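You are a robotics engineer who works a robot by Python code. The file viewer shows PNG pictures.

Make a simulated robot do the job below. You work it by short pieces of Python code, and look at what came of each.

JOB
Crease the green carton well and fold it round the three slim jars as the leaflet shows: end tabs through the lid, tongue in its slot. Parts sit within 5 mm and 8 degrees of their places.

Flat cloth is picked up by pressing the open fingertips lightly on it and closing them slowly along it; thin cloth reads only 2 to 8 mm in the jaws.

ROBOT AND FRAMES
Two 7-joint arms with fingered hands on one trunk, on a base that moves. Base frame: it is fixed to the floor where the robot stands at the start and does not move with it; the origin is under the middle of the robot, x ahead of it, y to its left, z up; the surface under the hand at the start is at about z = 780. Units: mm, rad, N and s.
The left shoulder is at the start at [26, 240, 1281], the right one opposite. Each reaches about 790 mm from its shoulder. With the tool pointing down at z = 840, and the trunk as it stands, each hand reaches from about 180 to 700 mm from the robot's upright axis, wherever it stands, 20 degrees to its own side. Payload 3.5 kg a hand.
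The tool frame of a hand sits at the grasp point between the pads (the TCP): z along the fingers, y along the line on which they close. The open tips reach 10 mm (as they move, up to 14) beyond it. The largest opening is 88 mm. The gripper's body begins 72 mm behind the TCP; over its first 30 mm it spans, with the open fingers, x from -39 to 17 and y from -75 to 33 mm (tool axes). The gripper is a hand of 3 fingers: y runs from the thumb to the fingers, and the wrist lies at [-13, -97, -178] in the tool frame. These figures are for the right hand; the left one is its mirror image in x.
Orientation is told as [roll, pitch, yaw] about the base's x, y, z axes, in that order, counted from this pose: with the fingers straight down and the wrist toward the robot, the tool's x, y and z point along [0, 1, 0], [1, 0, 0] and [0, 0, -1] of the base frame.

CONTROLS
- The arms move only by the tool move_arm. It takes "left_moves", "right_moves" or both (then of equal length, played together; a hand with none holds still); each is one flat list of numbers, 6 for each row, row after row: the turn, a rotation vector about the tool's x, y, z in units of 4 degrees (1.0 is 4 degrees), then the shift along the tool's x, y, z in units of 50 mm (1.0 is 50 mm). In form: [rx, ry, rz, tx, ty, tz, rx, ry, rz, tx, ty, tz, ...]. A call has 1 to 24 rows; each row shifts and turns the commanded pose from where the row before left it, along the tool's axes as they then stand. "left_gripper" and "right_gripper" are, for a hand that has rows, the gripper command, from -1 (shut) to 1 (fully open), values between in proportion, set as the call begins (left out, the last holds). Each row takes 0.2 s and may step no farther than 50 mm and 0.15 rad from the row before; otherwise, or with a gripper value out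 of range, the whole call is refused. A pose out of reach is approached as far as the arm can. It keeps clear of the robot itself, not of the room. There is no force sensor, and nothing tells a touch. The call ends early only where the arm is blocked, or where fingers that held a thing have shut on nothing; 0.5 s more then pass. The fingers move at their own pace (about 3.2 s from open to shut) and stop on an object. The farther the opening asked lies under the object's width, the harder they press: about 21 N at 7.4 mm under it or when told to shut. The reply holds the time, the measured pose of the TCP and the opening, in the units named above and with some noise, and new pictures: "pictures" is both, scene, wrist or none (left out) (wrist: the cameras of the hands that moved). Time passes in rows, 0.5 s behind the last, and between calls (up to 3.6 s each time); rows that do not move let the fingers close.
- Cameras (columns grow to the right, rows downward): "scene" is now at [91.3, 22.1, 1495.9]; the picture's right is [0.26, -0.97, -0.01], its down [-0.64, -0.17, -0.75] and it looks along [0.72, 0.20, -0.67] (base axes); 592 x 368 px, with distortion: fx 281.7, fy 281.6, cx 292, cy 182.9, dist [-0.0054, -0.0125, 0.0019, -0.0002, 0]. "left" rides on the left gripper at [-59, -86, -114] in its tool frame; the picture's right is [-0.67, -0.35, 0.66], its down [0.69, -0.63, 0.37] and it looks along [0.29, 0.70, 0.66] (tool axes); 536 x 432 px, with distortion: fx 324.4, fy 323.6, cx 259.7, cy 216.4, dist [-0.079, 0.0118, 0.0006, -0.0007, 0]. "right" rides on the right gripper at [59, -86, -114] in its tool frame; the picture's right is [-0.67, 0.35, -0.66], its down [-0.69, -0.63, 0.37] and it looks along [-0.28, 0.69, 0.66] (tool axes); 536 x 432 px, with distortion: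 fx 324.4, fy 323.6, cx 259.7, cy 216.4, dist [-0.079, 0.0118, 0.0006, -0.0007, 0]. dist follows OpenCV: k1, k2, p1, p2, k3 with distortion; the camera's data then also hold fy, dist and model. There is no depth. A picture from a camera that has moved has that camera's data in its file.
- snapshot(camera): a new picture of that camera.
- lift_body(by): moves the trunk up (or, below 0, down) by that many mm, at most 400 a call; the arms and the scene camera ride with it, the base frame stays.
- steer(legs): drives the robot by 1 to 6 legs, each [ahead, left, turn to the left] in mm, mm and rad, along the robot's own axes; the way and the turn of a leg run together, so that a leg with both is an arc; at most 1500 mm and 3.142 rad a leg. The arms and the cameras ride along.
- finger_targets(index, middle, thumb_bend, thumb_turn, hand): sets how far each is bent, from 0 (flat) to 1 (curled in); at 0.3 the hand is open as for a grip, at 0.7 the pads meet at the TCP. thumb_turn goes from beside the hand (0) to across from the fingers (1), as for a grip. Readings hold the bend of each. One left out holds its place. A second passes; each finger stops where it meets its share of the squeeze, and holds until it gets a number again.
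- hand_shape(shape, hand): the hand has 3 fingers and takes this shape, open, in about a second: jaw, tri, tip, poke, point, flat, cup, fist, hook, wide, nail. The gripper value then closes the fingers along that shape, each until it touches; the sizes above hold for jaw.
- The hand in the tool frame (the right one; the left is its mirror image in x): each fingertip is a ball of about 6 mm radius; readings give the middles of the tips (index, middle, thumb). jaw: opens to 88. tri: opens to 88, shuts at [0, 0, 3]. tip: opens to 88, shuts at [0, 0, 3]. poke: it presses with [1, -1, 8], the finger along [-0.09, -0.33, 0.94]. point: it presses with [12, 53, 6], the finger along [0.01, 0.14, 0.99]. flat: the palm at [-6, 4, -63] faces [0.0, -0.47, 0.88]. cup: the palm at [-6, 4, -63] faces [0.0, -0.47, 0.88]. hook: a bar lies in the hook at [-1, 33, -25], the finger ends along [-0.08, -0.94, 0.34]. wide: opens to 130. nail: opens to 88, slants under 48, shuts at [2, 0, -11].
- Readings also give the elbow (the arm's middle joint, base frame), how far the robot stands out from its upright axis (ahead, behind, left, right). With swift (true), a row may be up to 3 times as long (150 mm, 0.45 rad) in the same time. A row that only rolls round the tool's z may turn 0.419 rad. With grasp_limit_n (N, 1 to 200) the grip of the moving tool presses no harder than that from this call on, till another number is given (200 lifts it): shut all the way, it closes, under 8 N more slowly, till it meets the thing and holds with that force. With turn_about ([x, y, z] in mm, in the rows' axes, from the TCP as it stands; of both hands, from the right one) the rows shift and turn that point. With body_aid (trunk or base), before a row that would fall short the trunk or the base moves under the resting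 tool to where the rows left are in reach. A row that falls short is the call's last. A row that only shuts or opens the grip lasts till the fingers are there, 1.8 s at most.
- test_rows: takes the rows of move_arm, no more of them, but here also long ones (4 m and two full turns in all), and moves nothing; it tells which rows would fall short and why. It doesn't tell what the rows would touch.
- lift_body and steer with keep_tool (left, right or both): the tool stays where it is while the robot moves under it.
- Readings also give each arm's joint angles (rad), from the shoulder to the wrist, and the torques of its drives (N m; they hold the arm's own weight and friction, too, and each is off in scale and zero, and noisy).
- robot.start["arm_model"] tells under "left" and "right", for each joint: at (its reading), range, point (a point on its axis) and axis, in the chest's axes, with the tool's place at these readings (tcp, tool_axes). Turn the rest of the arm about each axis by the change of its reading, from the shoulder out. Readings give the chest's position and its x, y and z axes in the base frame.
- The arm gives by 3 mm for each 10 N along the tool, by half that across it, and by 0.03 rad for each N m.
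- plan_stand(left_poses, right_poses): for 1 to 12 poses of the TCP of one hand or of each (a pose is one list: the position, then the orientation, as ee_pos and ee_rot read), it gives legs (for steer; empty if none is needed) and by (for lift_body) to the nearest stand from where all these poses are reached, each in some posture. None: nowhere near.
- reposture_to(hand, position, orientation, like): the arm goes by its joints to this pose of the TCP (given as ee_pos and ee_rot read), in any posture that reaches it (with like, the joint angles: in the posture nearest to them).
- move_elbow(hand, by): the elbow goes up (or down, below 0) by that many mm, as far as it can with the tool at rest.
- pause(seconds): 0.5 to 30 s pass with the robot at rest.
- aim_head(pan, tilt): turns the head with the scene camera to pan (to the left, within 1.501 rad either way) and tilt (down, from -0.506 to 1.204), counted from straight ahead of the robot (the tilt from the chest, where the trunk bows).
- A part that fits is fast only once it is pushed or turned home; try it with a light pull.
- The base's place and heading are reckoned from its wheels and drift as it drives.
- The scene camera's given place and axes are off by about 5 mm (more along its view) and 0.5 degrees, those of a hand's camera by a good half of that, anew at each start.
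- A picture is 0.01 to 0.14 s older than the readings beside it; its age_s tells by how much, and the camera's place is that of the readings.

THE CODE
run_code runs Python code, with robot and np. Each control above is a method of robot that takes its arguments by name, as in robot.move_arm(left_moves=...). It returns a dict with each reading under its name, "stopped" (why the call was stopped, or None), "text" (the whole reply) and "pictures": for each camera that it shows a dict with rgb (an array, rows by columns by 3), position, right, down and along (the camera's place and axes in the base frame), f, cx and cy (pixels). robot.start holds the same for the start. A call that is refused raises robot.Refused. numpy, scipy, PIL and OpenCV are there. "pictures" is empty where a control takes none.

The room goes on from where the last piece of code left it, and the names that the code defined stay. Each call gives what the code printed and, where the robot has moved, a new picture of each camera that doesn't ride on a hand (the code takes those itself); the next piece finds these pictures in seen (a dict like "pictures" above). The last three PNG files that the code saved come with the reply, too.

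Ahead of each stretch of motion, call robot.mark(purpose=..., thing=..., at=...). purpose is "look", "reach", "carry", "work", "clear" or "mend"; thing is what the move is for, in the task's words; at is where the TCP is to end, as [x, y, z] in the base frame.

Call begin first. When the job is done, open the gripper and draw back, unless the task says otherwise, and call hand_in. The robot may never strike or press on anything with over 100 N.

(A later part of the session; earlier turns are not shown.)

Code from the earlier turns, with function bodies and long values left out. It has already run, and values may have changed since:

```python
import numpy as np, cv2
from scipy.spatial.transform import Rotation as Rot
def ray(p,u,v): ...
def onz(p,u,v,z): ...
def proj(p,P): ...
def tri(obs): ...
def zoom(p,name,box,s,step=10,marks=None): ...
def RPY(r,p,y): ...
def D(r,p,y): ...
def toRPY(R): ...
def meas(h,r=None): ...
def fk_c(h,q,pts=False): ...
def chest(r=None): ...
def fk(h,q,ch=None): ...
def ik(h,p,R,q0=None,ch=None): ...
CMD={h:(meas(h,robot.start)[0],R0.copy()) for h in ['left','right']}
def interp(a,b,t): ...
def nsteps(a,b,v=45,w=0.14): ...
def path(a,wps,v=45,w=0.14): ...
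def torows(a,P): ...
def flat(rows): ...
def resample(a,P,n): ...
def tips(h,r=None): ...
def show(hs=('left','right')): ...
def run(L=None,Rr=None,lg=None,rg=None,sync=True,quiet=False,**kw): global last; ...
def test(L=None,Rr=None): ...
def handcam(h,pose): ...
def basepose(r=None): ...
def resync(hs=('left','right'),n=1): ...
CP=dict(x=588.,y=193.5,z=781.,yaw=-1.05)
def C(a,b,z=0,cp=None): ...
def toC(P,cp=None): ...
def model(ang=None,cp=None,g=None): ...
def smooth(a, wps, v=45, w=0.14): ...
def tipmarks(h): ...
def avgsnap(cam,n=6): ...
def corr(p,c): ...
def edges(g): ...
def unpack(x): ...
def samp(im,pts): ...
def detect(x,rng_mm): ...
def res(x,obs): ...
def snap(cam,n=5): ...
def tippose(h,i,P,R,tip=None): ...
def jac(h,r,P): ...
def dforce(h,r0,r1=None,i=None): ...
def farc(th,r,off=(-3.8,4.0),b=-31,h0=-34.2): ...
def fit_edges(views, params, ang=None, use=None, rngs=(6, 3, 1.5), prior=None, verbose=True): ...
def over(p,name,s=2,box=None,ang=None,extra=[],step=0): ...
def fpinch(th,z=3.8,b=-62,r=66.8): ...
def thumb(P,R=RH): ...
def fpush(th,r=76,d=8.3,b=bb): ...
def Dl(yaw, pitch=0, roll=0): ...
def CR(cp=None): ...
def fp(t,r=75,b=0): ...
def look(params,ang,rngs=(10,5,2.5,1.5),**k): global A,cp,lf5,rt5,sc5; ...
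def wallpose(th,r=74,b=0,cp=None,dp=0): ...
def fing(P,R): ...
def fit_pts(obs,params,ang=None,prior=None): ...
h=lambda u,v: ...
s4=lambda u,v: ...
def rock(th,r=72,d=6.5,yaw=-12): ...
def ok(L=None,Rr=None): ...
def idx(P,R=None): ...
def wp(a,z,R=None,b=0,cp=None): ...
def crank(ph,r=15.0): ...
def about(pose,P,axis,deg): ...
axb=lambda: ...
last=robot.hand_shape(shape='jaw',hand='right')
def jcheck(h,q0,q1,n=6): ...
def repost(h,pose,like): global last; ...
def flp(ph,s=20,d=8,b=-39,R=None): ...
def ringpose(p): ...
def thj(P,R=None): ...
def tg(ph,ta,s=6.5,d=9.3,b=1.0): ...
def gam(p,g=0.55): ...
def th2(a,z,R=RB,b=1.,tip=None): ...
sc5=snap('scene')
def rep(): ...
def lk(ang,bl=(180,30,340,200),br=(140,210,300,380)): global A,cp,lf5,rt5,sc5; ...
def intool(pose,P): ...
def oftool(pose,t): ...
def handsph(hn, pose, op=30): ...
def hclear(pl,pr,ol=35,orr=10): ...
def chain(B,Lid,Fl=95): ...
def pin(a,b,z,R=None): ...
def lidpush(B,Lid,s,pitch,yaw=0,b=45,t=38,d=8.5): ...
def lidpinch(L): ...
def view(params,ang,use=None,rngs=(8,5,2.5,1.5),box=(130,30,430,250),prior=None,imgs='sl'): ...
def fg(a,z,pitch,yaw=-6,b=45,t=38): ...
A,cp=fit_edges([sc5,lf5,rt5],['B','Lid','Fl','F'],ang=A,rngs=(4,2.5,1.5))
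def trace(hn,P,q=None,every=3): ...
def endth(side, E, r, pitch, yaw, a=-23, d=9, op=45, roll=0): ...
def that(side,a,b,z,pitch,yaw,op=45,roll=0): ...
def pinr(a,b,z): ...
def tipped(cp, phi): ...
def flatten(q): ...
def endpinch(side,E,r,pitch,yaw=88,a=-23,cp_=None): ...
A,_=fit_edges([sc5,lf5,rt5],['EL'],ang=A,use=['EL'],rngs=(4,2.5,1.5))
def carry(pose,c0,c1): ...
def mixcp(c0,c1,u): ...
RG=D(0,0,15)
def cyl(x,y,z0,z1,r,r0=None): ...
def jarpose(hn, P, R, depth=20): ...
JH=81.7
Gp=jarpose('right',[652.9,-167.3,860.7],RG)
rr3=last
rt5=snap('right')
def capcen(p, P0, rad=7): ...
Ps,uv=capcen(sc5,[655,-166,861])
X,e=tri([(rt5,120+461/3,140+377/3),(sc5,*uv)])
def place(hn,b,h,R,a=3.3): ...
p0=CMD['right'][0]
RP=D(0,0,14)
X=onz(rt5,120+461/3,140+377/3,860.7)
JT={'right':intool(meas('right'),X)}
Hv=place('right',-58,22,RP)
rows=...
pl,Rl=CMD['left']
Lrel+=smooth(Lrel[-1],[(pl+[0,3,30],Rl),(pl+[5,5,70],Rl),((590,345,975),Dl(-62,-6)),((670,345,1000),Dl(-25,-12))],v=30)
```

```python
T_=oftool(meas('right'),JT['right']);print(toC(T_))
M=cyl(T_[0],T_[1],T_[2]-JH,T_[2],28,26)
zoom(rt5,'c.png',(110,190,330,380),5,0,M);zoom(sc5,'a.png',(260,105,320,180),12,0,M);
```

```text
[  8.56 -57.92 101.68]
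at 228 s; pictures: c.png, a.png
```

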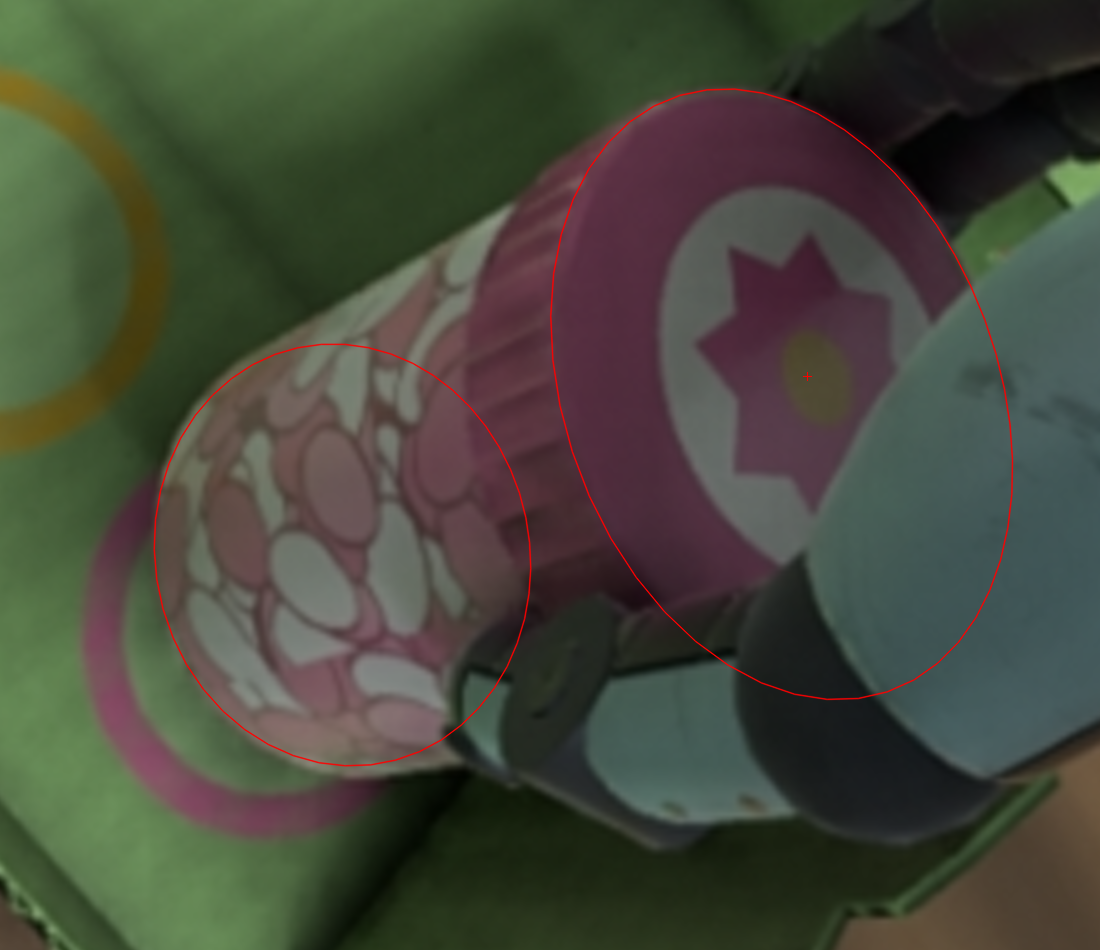

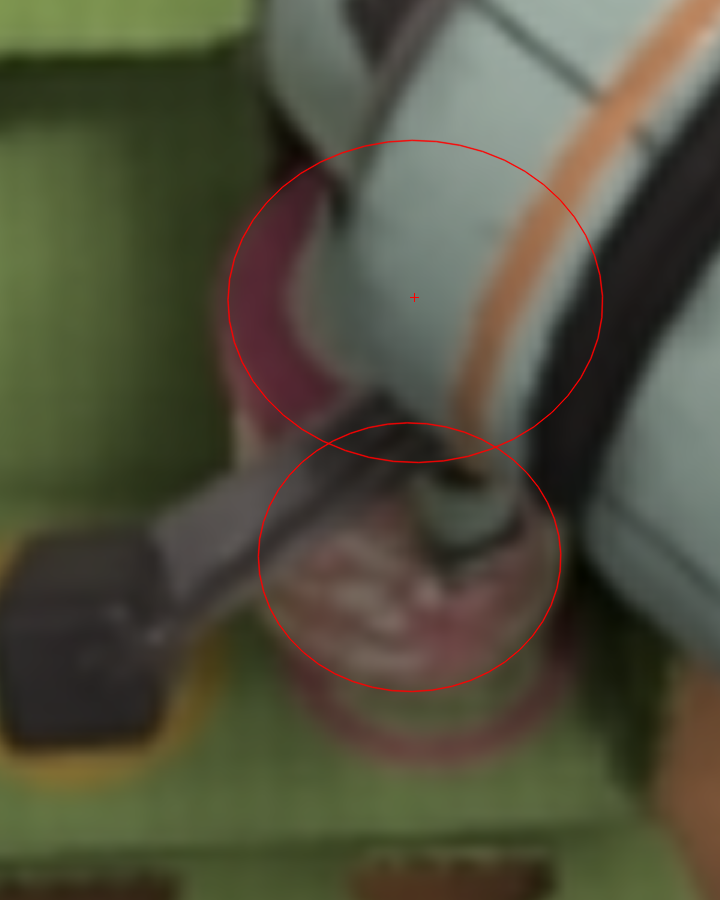

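```python
def jerr(hn,b,h,a=3.3): return C(a,b,JH+h)-oftool(meas(hn),JT[hn])
def mv(hn,d,n=1,**k):
    P=path(CMD[hn],[(CMD[hn][0]+d,CMD[hn][1])],v=max(np.linalg.norm(d)/n,0.1)+1e-3)
    return run(**{'L' if hn=='left' else 'Rr':P},quiet=True,**k)
mv('right',jerr('right',-62,5),2);print(jerr('right',-62,5))
mv('right',jerr('right',-62,-0.7),1);print(jerr('right',-62,0),dforce('right',rr3))
view(['x','y','yaw','B','F','EL','ER'],{'EL':91,'ER':89},imgs='',rngs=(4,1.5));CP.update(cp);print(toC(oftool(meas('right'),JT['right'])))
T_=C(3.3,-62,JH);M=cyl(T_[0],T_[1],T_[2]-JH,T_[2],28,26)
over(rt5,'c.png',4,(40,180,330,420),ang=A,extra=M);over(sc5,'a.png',10,(240,105,330,190),ang=A,extra=M);
```

```text
[1.96 1.1  0.82]
[-1.67  0.87  0.52] [ 0.65  1.18 -3.39]
[79, 11, 46] 18.8 {'x': (543.39, 0.37), 'y': (234.17, 0.34), 'yaw': (2.4, 0.09), 'B': (20.38, 0.44), 'F': (47.99, 0.2), 'EL': (91.43, 0.35), 'ER': (89.21, 0.22)}
t 229.0
[  5.29 -63.2   81.18]
at 229 s; pictures: scene, c.png, a.png
```

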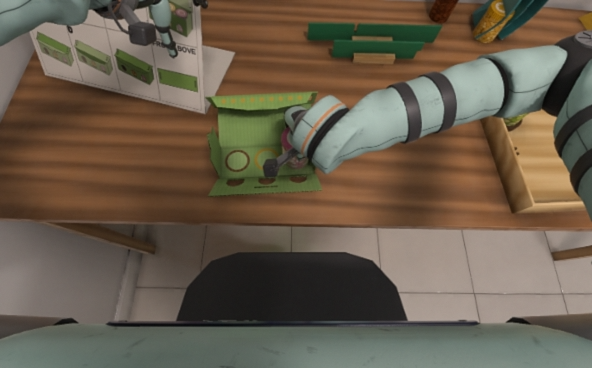

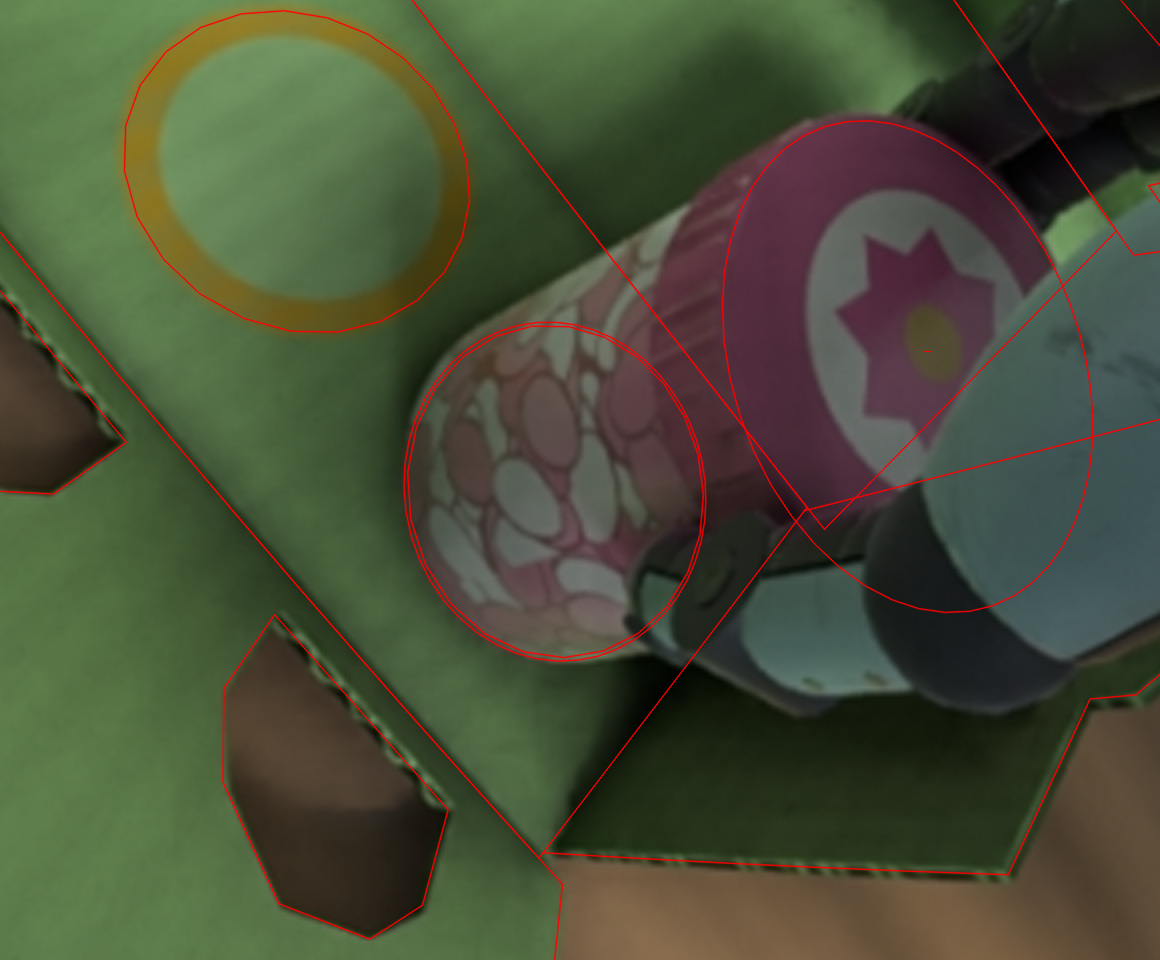

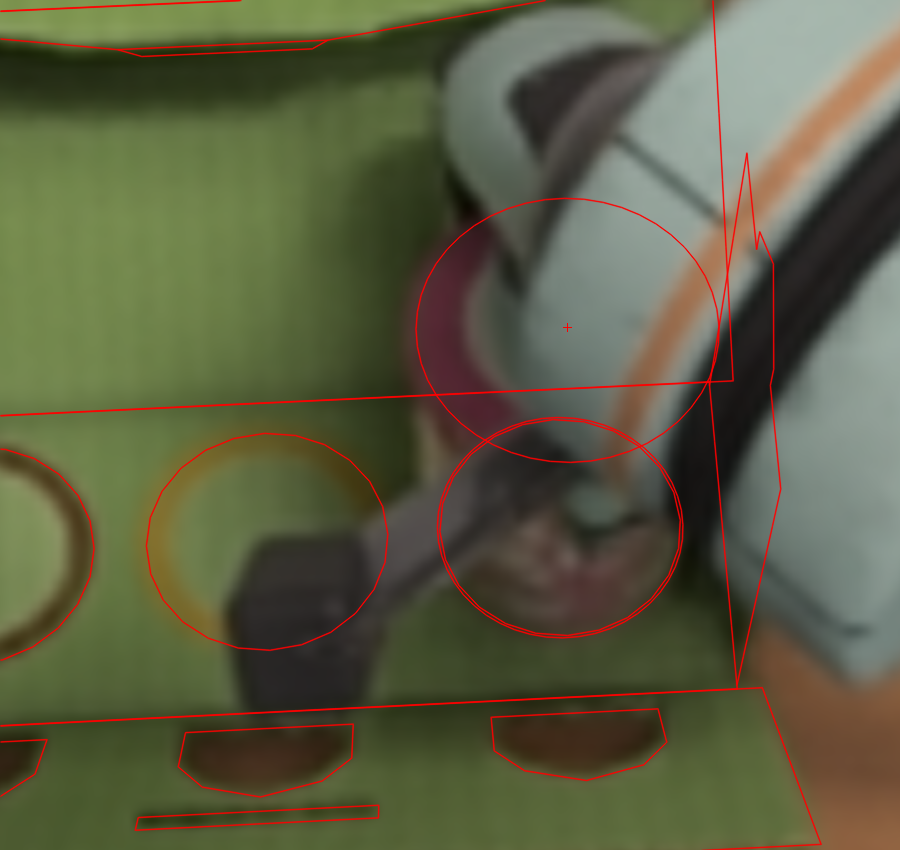

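```python
p0,R_=CMD['right']
rows=[(p0,R_)]*2+smooth(CMD['right'],[(p0+[-1,0,35],R_),(p0+[5,-3,95],R_),((610,140,1000),Dl(14,-5)),((670,115,1030),Dl(14,-10))],v=35)
ok(Rr=rows);robot.mark(purpose='clear',thing='pink jar',at=[670,115,1030])
run(Rr=rows[:1],rg=0.56,quiet=True);run(Rr=rows[2:],L=[(CMD['left'][0]+[0,0,30],CMD['left'][1])])
view(['x','y','yaw','B','F','EL','ER'],{'EL':91,'ER':89},imgs='s',rngs=(4,1.5),box=(130,0,592,250));CP.update(cp)
Ps,uv=capcen(sc5,C(3.3,-62,JH));print('pink',toC(Ps))
def pl6(p,R): return [float(v) for v in p]+[float(v) for v in toRPY(R)]
for pt in (-10,-20):
    r_=robot.plan_stand(left_poses=[pl6((990,-219,840),Dl(-10,pt)),pl6((985,-219,890),Dl(-10,pt))],right_poses=[pl6((918,-325,838),Dl(10,pt)),pl6((880,-325,880),Dl(10,pt))]);print(r_['text'])
```

```text
left pos [ 668.5  341.4 1031.6] err [-1.5 -3.6  1.6] rpy [  0.1 -12.1 -25. ] rerr 0.19 open 78.1 
   q [1.169, 1.239, -0.791, 2.168, 1.374, -1.316, 1.204] tau [14.26, 6.25, 4.76, -0.01, -0.18, 0.12, 0.02] elbow [416.6, 660.2, 1134.4]
right pos [ 669.7  115.4 1027. ] err [-0.3  0.4 -3. ] rpy [-0.2 -9.9 14.1] rerr 0.23 open 71.6 
   q [1.534, 0.955, -1.143, 2.084, 1.344, -1.602, 1.747] tau [12.22, 3.37, 6.03, -0.29, -0.41, -0.02, 0.02] elbow [480.5, -206.1, 1171.9]
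[89, 11, 9] 12.1 {'x': (543.82, 0.54), 'y': (235.1, 0.41), 'yaw': (2.34, 0.12), 'B': (20.86, 0.49), 'F': (47.23, 0.38), 'EL': (91.95, 0.46), 'ER': (100.62, 0.86)}
t 232.9
pink [  3.53 -61.53  81.7 ]
legs: [[150.0, -300.0, 0.0], [0.0, 0.0, -0.262]]
by: -100.0
legs: [[150.0, -300.0, 0.0], [0.0, 0.0, -0.262]]
by: -100.0
at 233 s; pictures: scene, a.png
```

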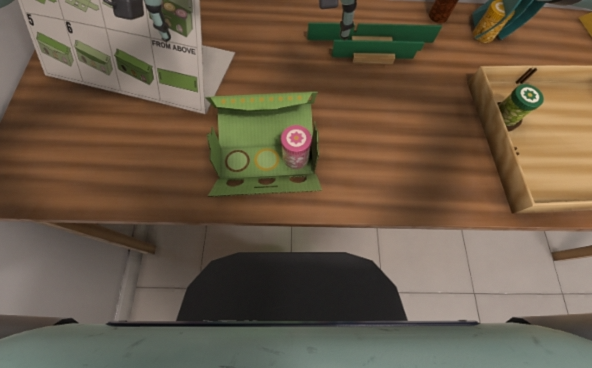

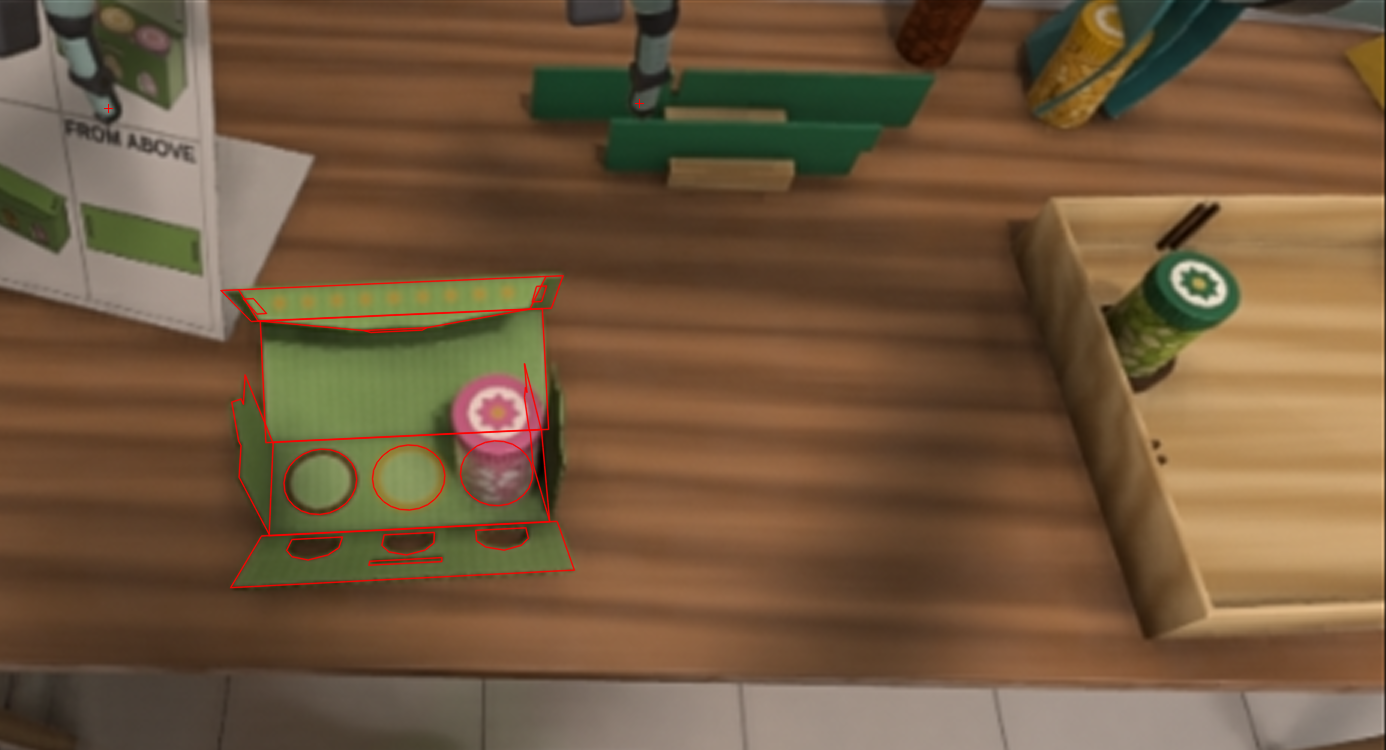

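```python
robot.mark(purpose='look',thing='red and yellow jars',at=[670,115,1030])
last=robot.aim_head(pan=-0.25,tilt=0.72)
sc6=snap('scene',9);rt6=snap('right',7);lf6=snap('left',7)
M=cyl(990,-219,779,860.7,28)+cyl(918,-325,779,860.7,28)
u=proj(sc6,np.array([930,-320,900.]))[0];print(u)
zoom(gam(sc6,.75),'a.png',(u[0]-70,max(0,u[1]-110),u[0]+110,u[1]+60),6,20,M)
zoom(gam(rt6,.75),'c.png',(0,0,536,432),2,0,M);zoom(gam(lf6,.75),'b.png',(0,0,536,432),2,0,M)
def reach(hn,pose,dx,dy,dz,th=0):
    Q=Rot.from_euler('z',-th).as_matrix();B=np.array([155,187.4,0]);p=B+Q@(np.array(pose[0])-[dx,dy,dz]-B)
    q,e=ik(hn,p,Q@pose[1]);return round(e),round(q[3],2)
for dx,dy,dz in ((60,-500,-150),(85,-500,-100),(85,-500,-150),(85,-400,-150),(85,-580,-100),(85,-580,0)):
    print(dx,dy,dz,[reach('left',((990,-219,840),Dl(-10,pt)),dx,dy,dz) for pt in (0,-10,-20)],[reach('right',((918,-325,840),Dl(10,pt)),dx,dy,dz) for pt in (0,-10,-20)])
```

```text
[391.39  92.84]
60 -500 -150 [(19, np.float64(0.2)), (0, np.float64(0.43)), (0, np.float64(0.82))] [(0, np.float64(0.7)), (0, np.float64(1.0)), (0, np.float64(1.19))]
85 -500 -100 [(2, np.float64(0.21)), (0, np.float64(0.78)), (0, np.float64(1.0))] [(0, np.float64(0.94)), (0, np.float64(1.16)), (0, np.float64(1.3))]
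85 -500 -150 [(1, np.float64(0.24)), (0, np.float64(0.82)), (0, np.float64(1.04))] [(0, np.float64(0.95)), (0, np.float64(1.18)), (0, np.float64(1.34))]
85 -400 -150 [(20, np.float64(0.2)), (0, np.float64(0.35)), (0, np.float64(0.78))] [(0, np.float64(1.17)), (0, np.float64(1.36)), (0, np.float64(1.5))]
85 -580 -100 [(0, np.float64(0.51)), (0, np.float64(0.88)), (0, np.float64(1.07))] [(0, np.float64(0.51)), (0, np.float64(0.87)), (0, np.float64(1.06))]
85 -580 0 [(6, np.float64(0.2)), (0, np.float64(0.65)), (0, np.float64(0.86))] [(7, np.float64(0.2)), (0, np.float64(0.63)), (0, np.float64(0.83))]
at 234 s; pictures: scene, a.png, c.png, b.png
```

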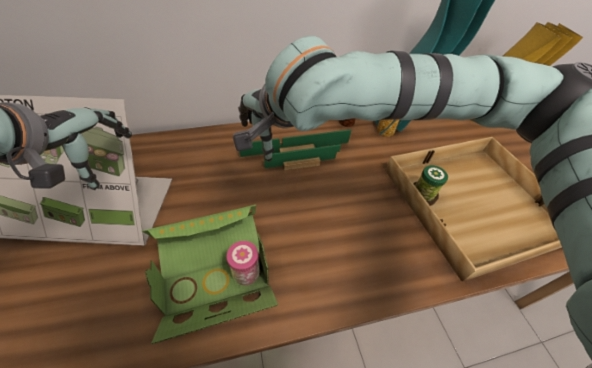

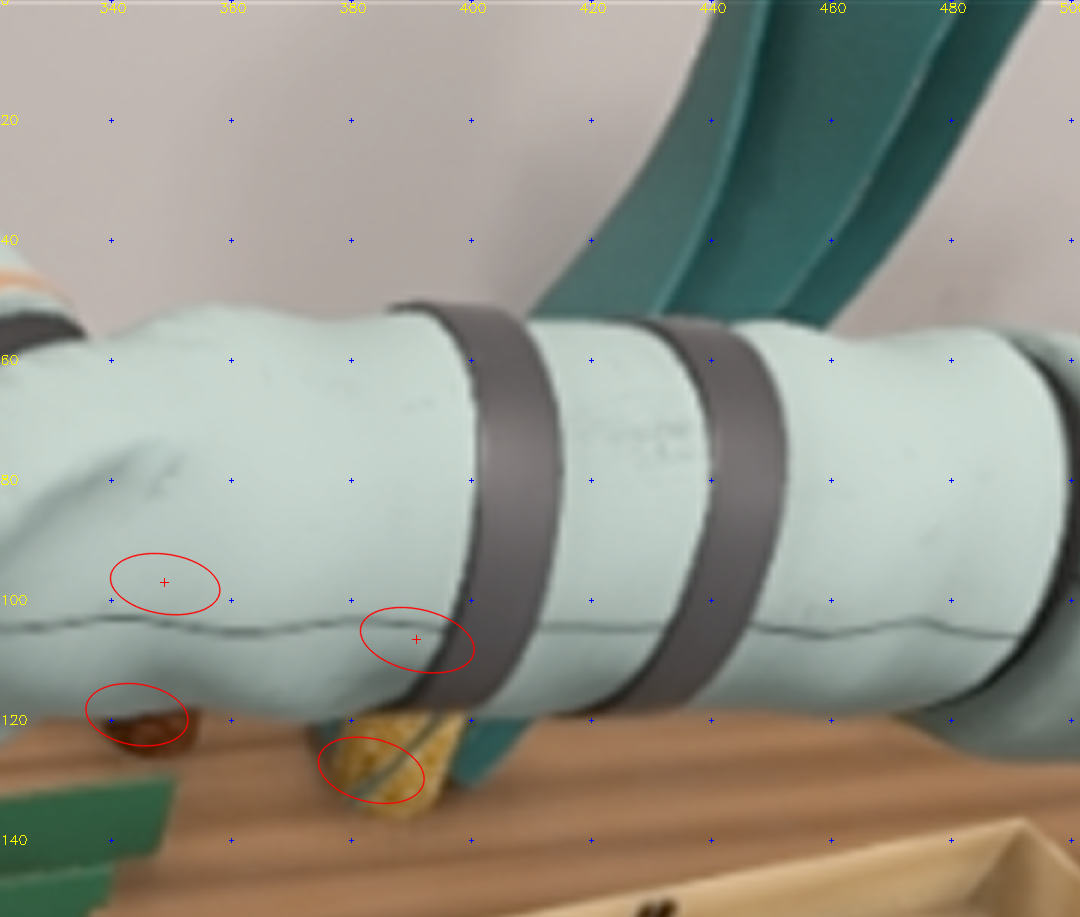

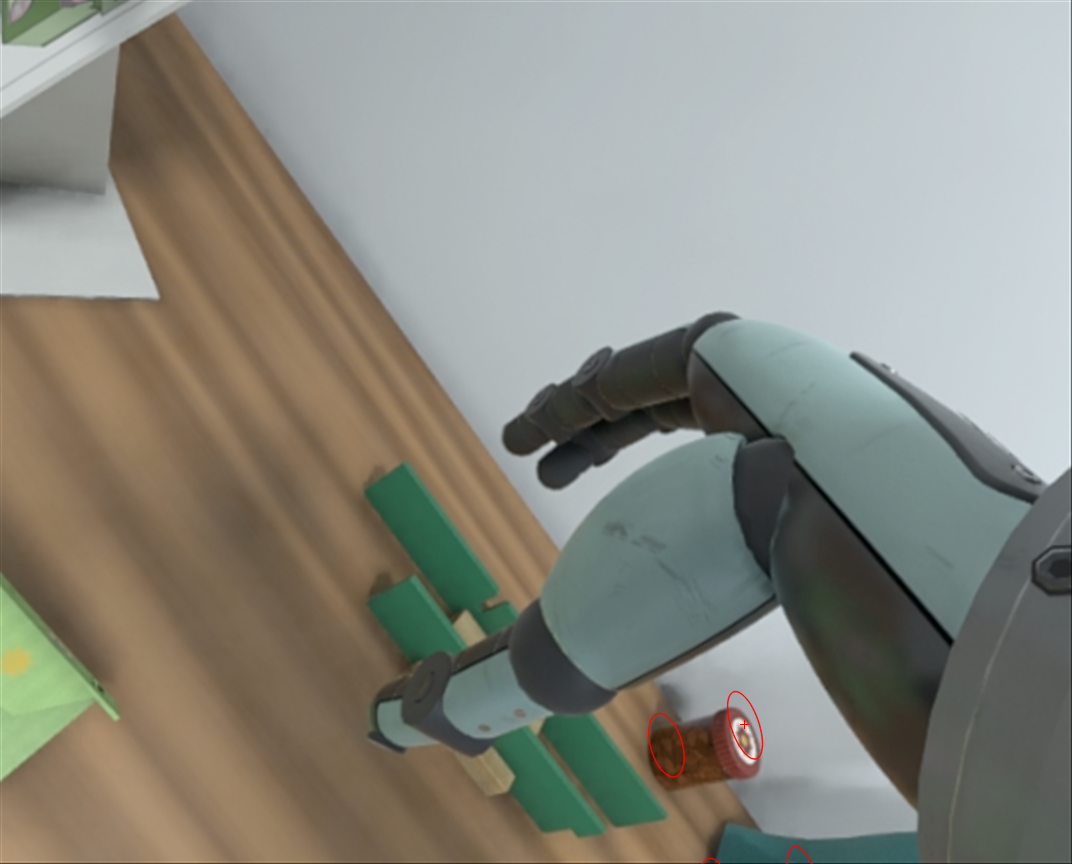

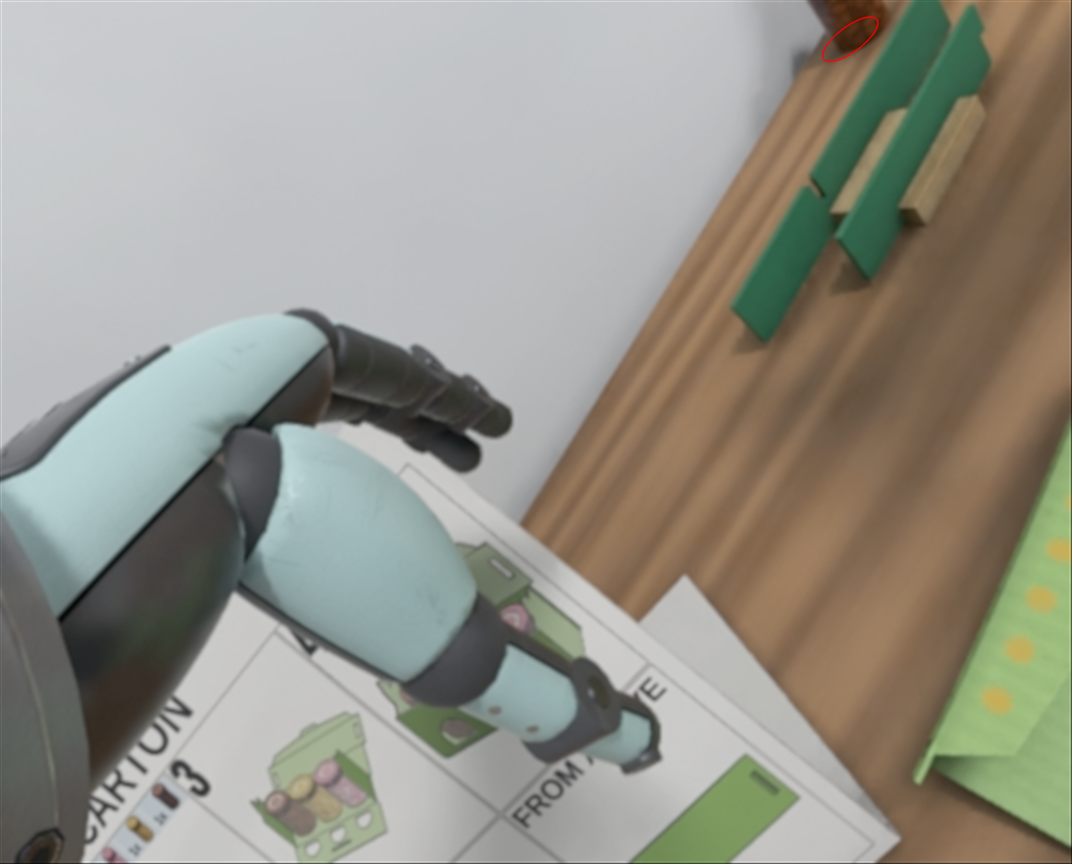

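```python
zoom(gam(sc6,.75),'a.png',(400,180,592,368),5,20)
print(onz(sc6,520,304,0),onz(sc6,560,262,779),onz(sc6,470,275,779),onz(sc6,560,240,779))
print(last['stands out'])
zoom(robot.start['pictures']['scene'],'b.png',(0,0,592,368),2,0);
```

```text
[  419.3  -1044.28     0.  ] [ 402.29 -503.61  779.  ] [ 429.75 -280.13  779.  ] [ 447.03 -552.32  779.  ]
[576.0, 261.0, 541.0, 449.0]
at 234 s; pictures: a.png, b.png
```

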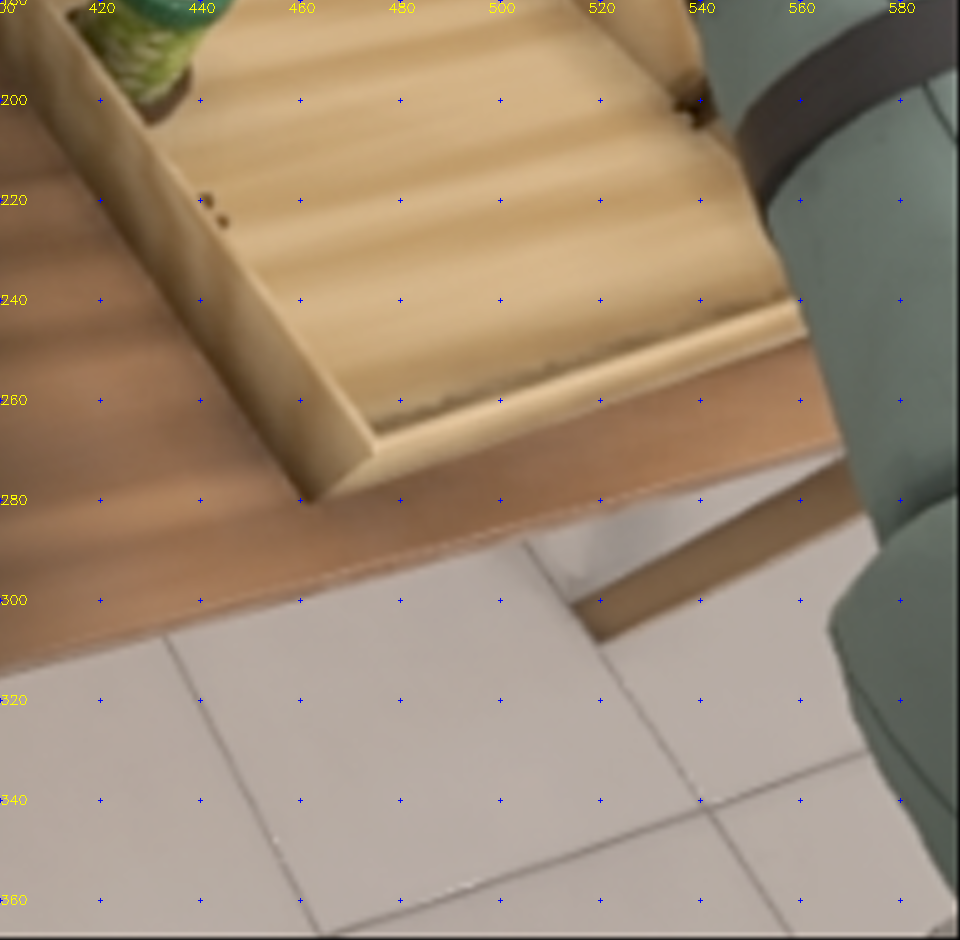

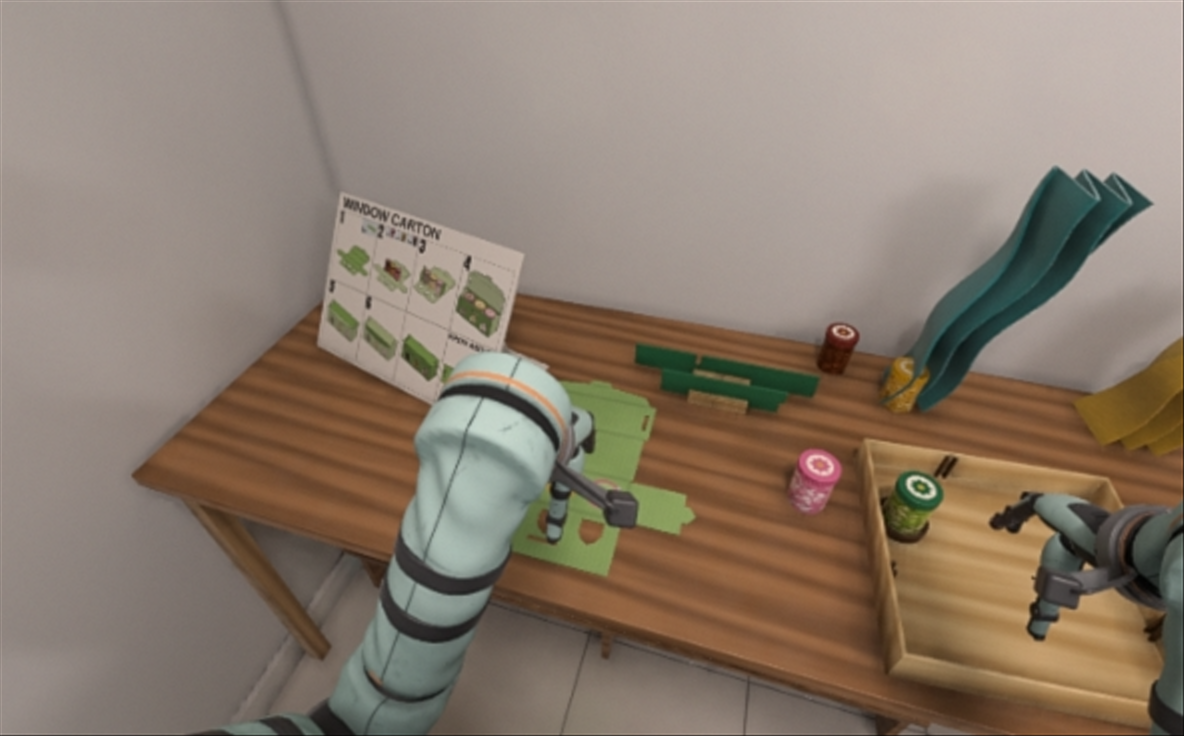

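```python
CPA=dict(CP)
robot.mark(purpose='reach',thing='red and yellow jars',at=[750,-300,1030])
last=robot.steer(legs=[[80,-530,0]]);print(last['stopped'],last['robot x, y, heading'],last['chest position'],last['time_s']);resync();show()
sc7=snap('scene',9);rt7=snap('right',7);lf7=snap('left',7)
M=cyl(985,-222,779,860.7,28)+cyl(912,-328,779,860.7,28)
zoom(gam(sc7,.75),'a.png',(100,0,400,200),4,20,M)
zoom(gam(rt7,.75),'c.png',(0,0,536,432),2,50,M);zoom(gam(lf7,.75),'b.png',(0,0,536,432),2,50,M);
```

```text
None [229.2, -340.9, -0.002] [245.1, -338.1, 1146.3] 237.4
left pos [ 744.6 -179.6 1031.4] err [0. 0. 0.] rpy [ -0.1 -12.2 -24.6] rerr 0.0 open 78.1 
   q [1.168, 1.241, -0.791, 2.168, 1.374, -1.314, 1.203] tau [14.05, 5.47, 4.93, -0.38, -0.17, 0.2, -0.06] elbow [492.1, 135.7, 1138.1]
right pos [ 746.3 -405.9 1026.7] err [0. 0. 0.] rpy [-0.2 -9.8 14.5] rerr 0.0 open 71.6 
   q [1.534, 0.955, -1.141, 2.084, 1.346, -1.602, 1.747] tau [11.06, 3.45, 6.1, -0.72, -0.39, 0.08, 0.0] elbow [559.1, -734.1, 1170.6]
at 237 s; pictures: scene, a.png, c.png, b.png
```

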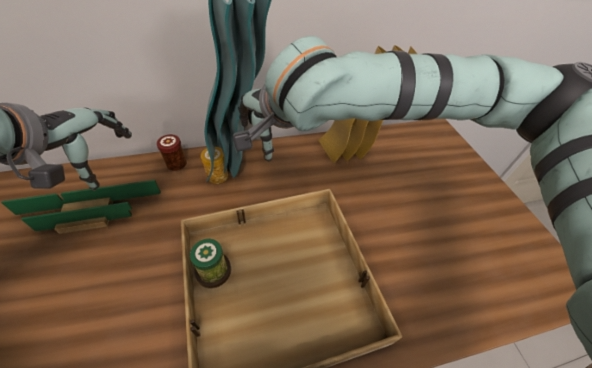

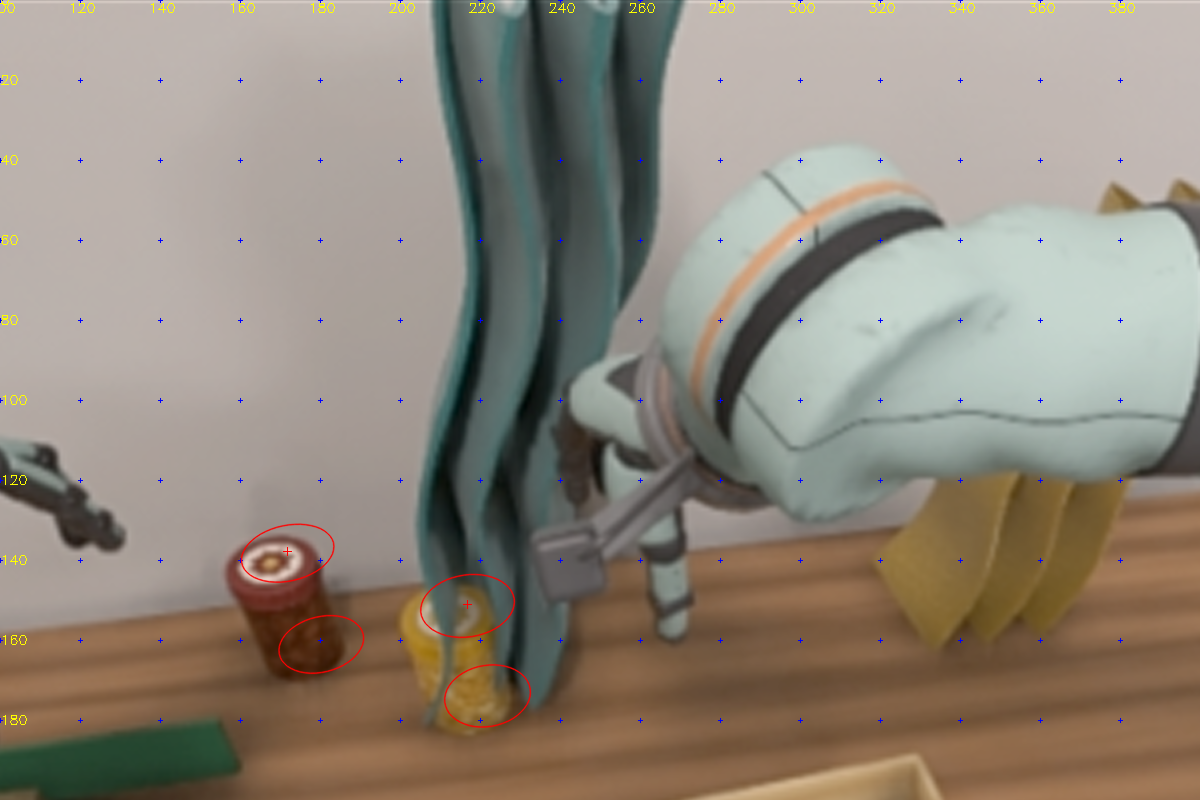

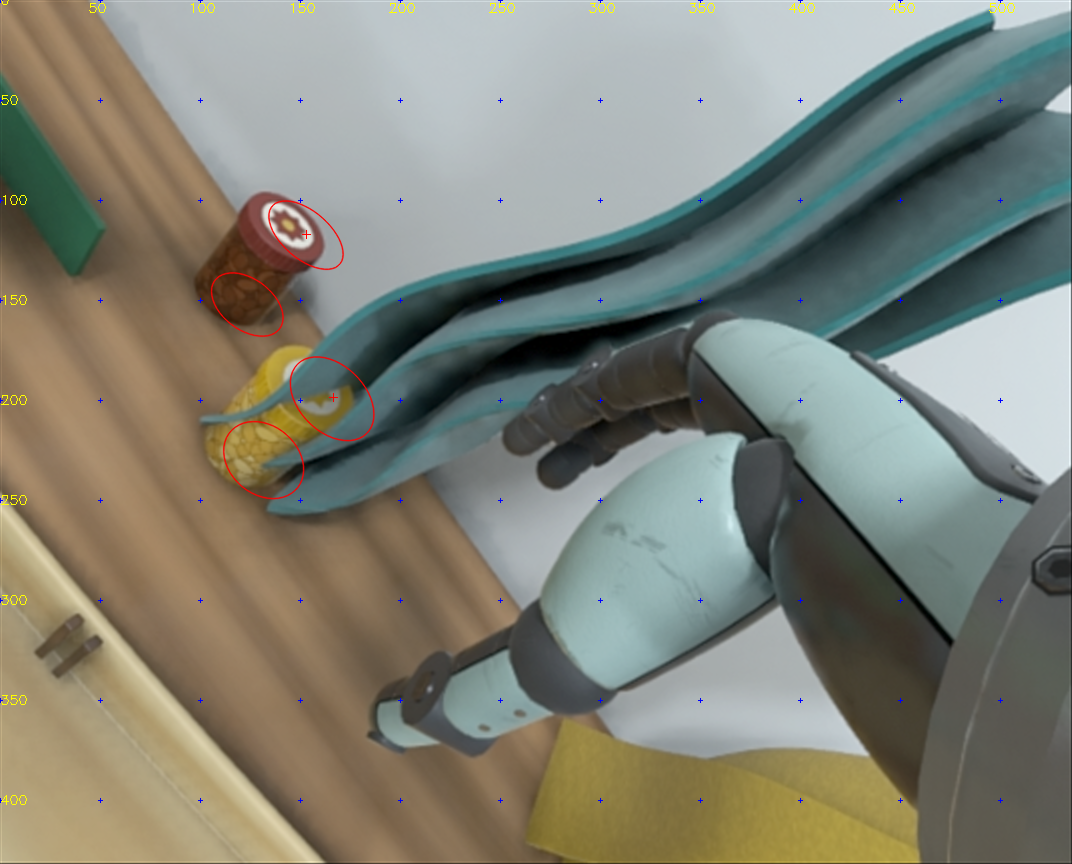

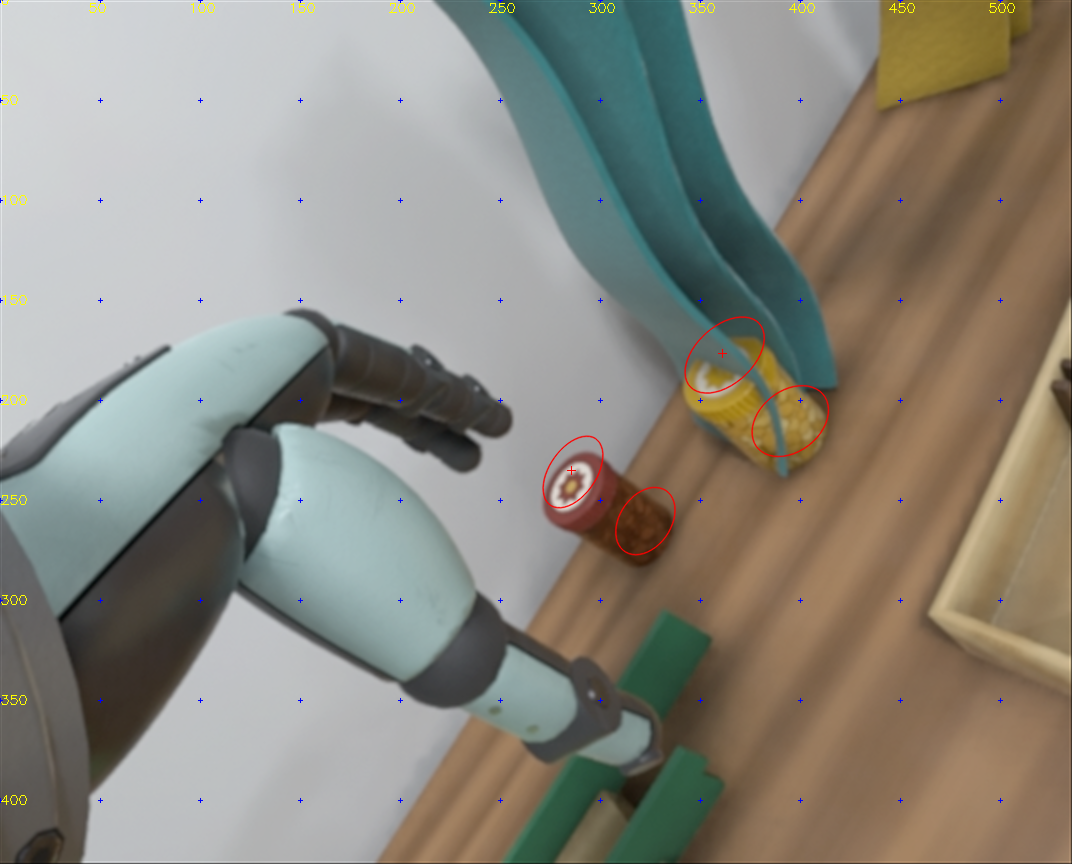

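```python
XR,e=tri([(rt7,144,112.5),(lf7,285.5,243),(sc7,167.5,140.5)]);print('red',XR,e)
def curve(pa,A_,pb,B_):
    B_=np.array(B_,float);t=np.linspace(0,len(B_)-1,300);Bs=np.c_[np.interp(t,range(len(B_)),B_[:,0]),np.interp(t,range(len(B_)),B_[:,1])]
    out=[]
    for a in A_:
        r=[tri([(pa,*a),(pb,*b)]) for b in Bs];k=int(np.argmin([x[1][0] for x in r]));out.append(np.r_[r[k][0],r[k][1][0]])
    return np.array(out)
F1=curve(rt7,[(101,209),(125,208),(145,192),(165,168),(200,147),(250,132),(300,122),(350,98)],lf7,[(392,237),(390,215),(382,192),(365,167),(340,140),(315,108),(295,68),(270,22),(255,0)]);print(F1.round())
F2=curve(rt7,[(133,232),(160,220),(185,195),(215,178),(260,166),(320,157)],lf7,[(405,205),(403,195),(395,170),(375,143),(355,118),(338,80),(325,35),(310,0)]);print(F2.round())
print('rear foot',onz(lf7,347,210,779),'fin3 foot',tri([(rt7,134,254),(lf7,418,193)]))
print('wall',[onz(lf7,*q,779).round() for q in ((200,420),(260,322),(340,202),(430,40))])
XY=np.array([905,-316,860.7])
M=cyl(*XR[:2],779,XR[2],28,26)+cyl(*XY[:2],779,XY[2],28,26)+[F1[:,:3],F2[:,:3]]
zoom(gam(sc7,.75),'a.png',(150,90,270,190),9,10,M)
zoom(gam(rt7,.75),'c.png',(80,85,240,265),6,10,M);zoom(gam(lf7,.75),'b.png',(260,120,430,290),6,10,M);
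```

```text
red [ 975.96 -212.17  860.77] [1.01, 0.21, 0.93]
[[ 887. -288.  787.    0.]
 [ 880. -310.  830.    0.]
 [ 869. -316.  883.    0.]
 [ 860. -315.  931.    0.]
 [ 867. -321.  971.    0.]
 [ 876. -338. 1013.    0.]
 [ 885. -356. 1050.    0.]
 [ 886. -365. 1088.    3.]]
[[ 881. -336.  816.    0.]
 [ 873. -346.  872.    0.]
 [ 865. -345.  926.    0.]
 [ 863. -350.  967.    0.]
 [ 858. -366. 1012.    0.]
 [ 861. -387. 1053.    1.]]
rear foot [ 993.26 -310.19  779.  ] fin3 foot (array([ 885.99, -356.22,  785.2 ]), [0.0, 0.0])
wall [array([1034.,  100.,  779.]), array([1035.,  -86.,  779.]), array([1017., -320.,  779.]), array([1025., -670.,  779.])]
at 237 s; pictures: a.png, c.png, b.png
```

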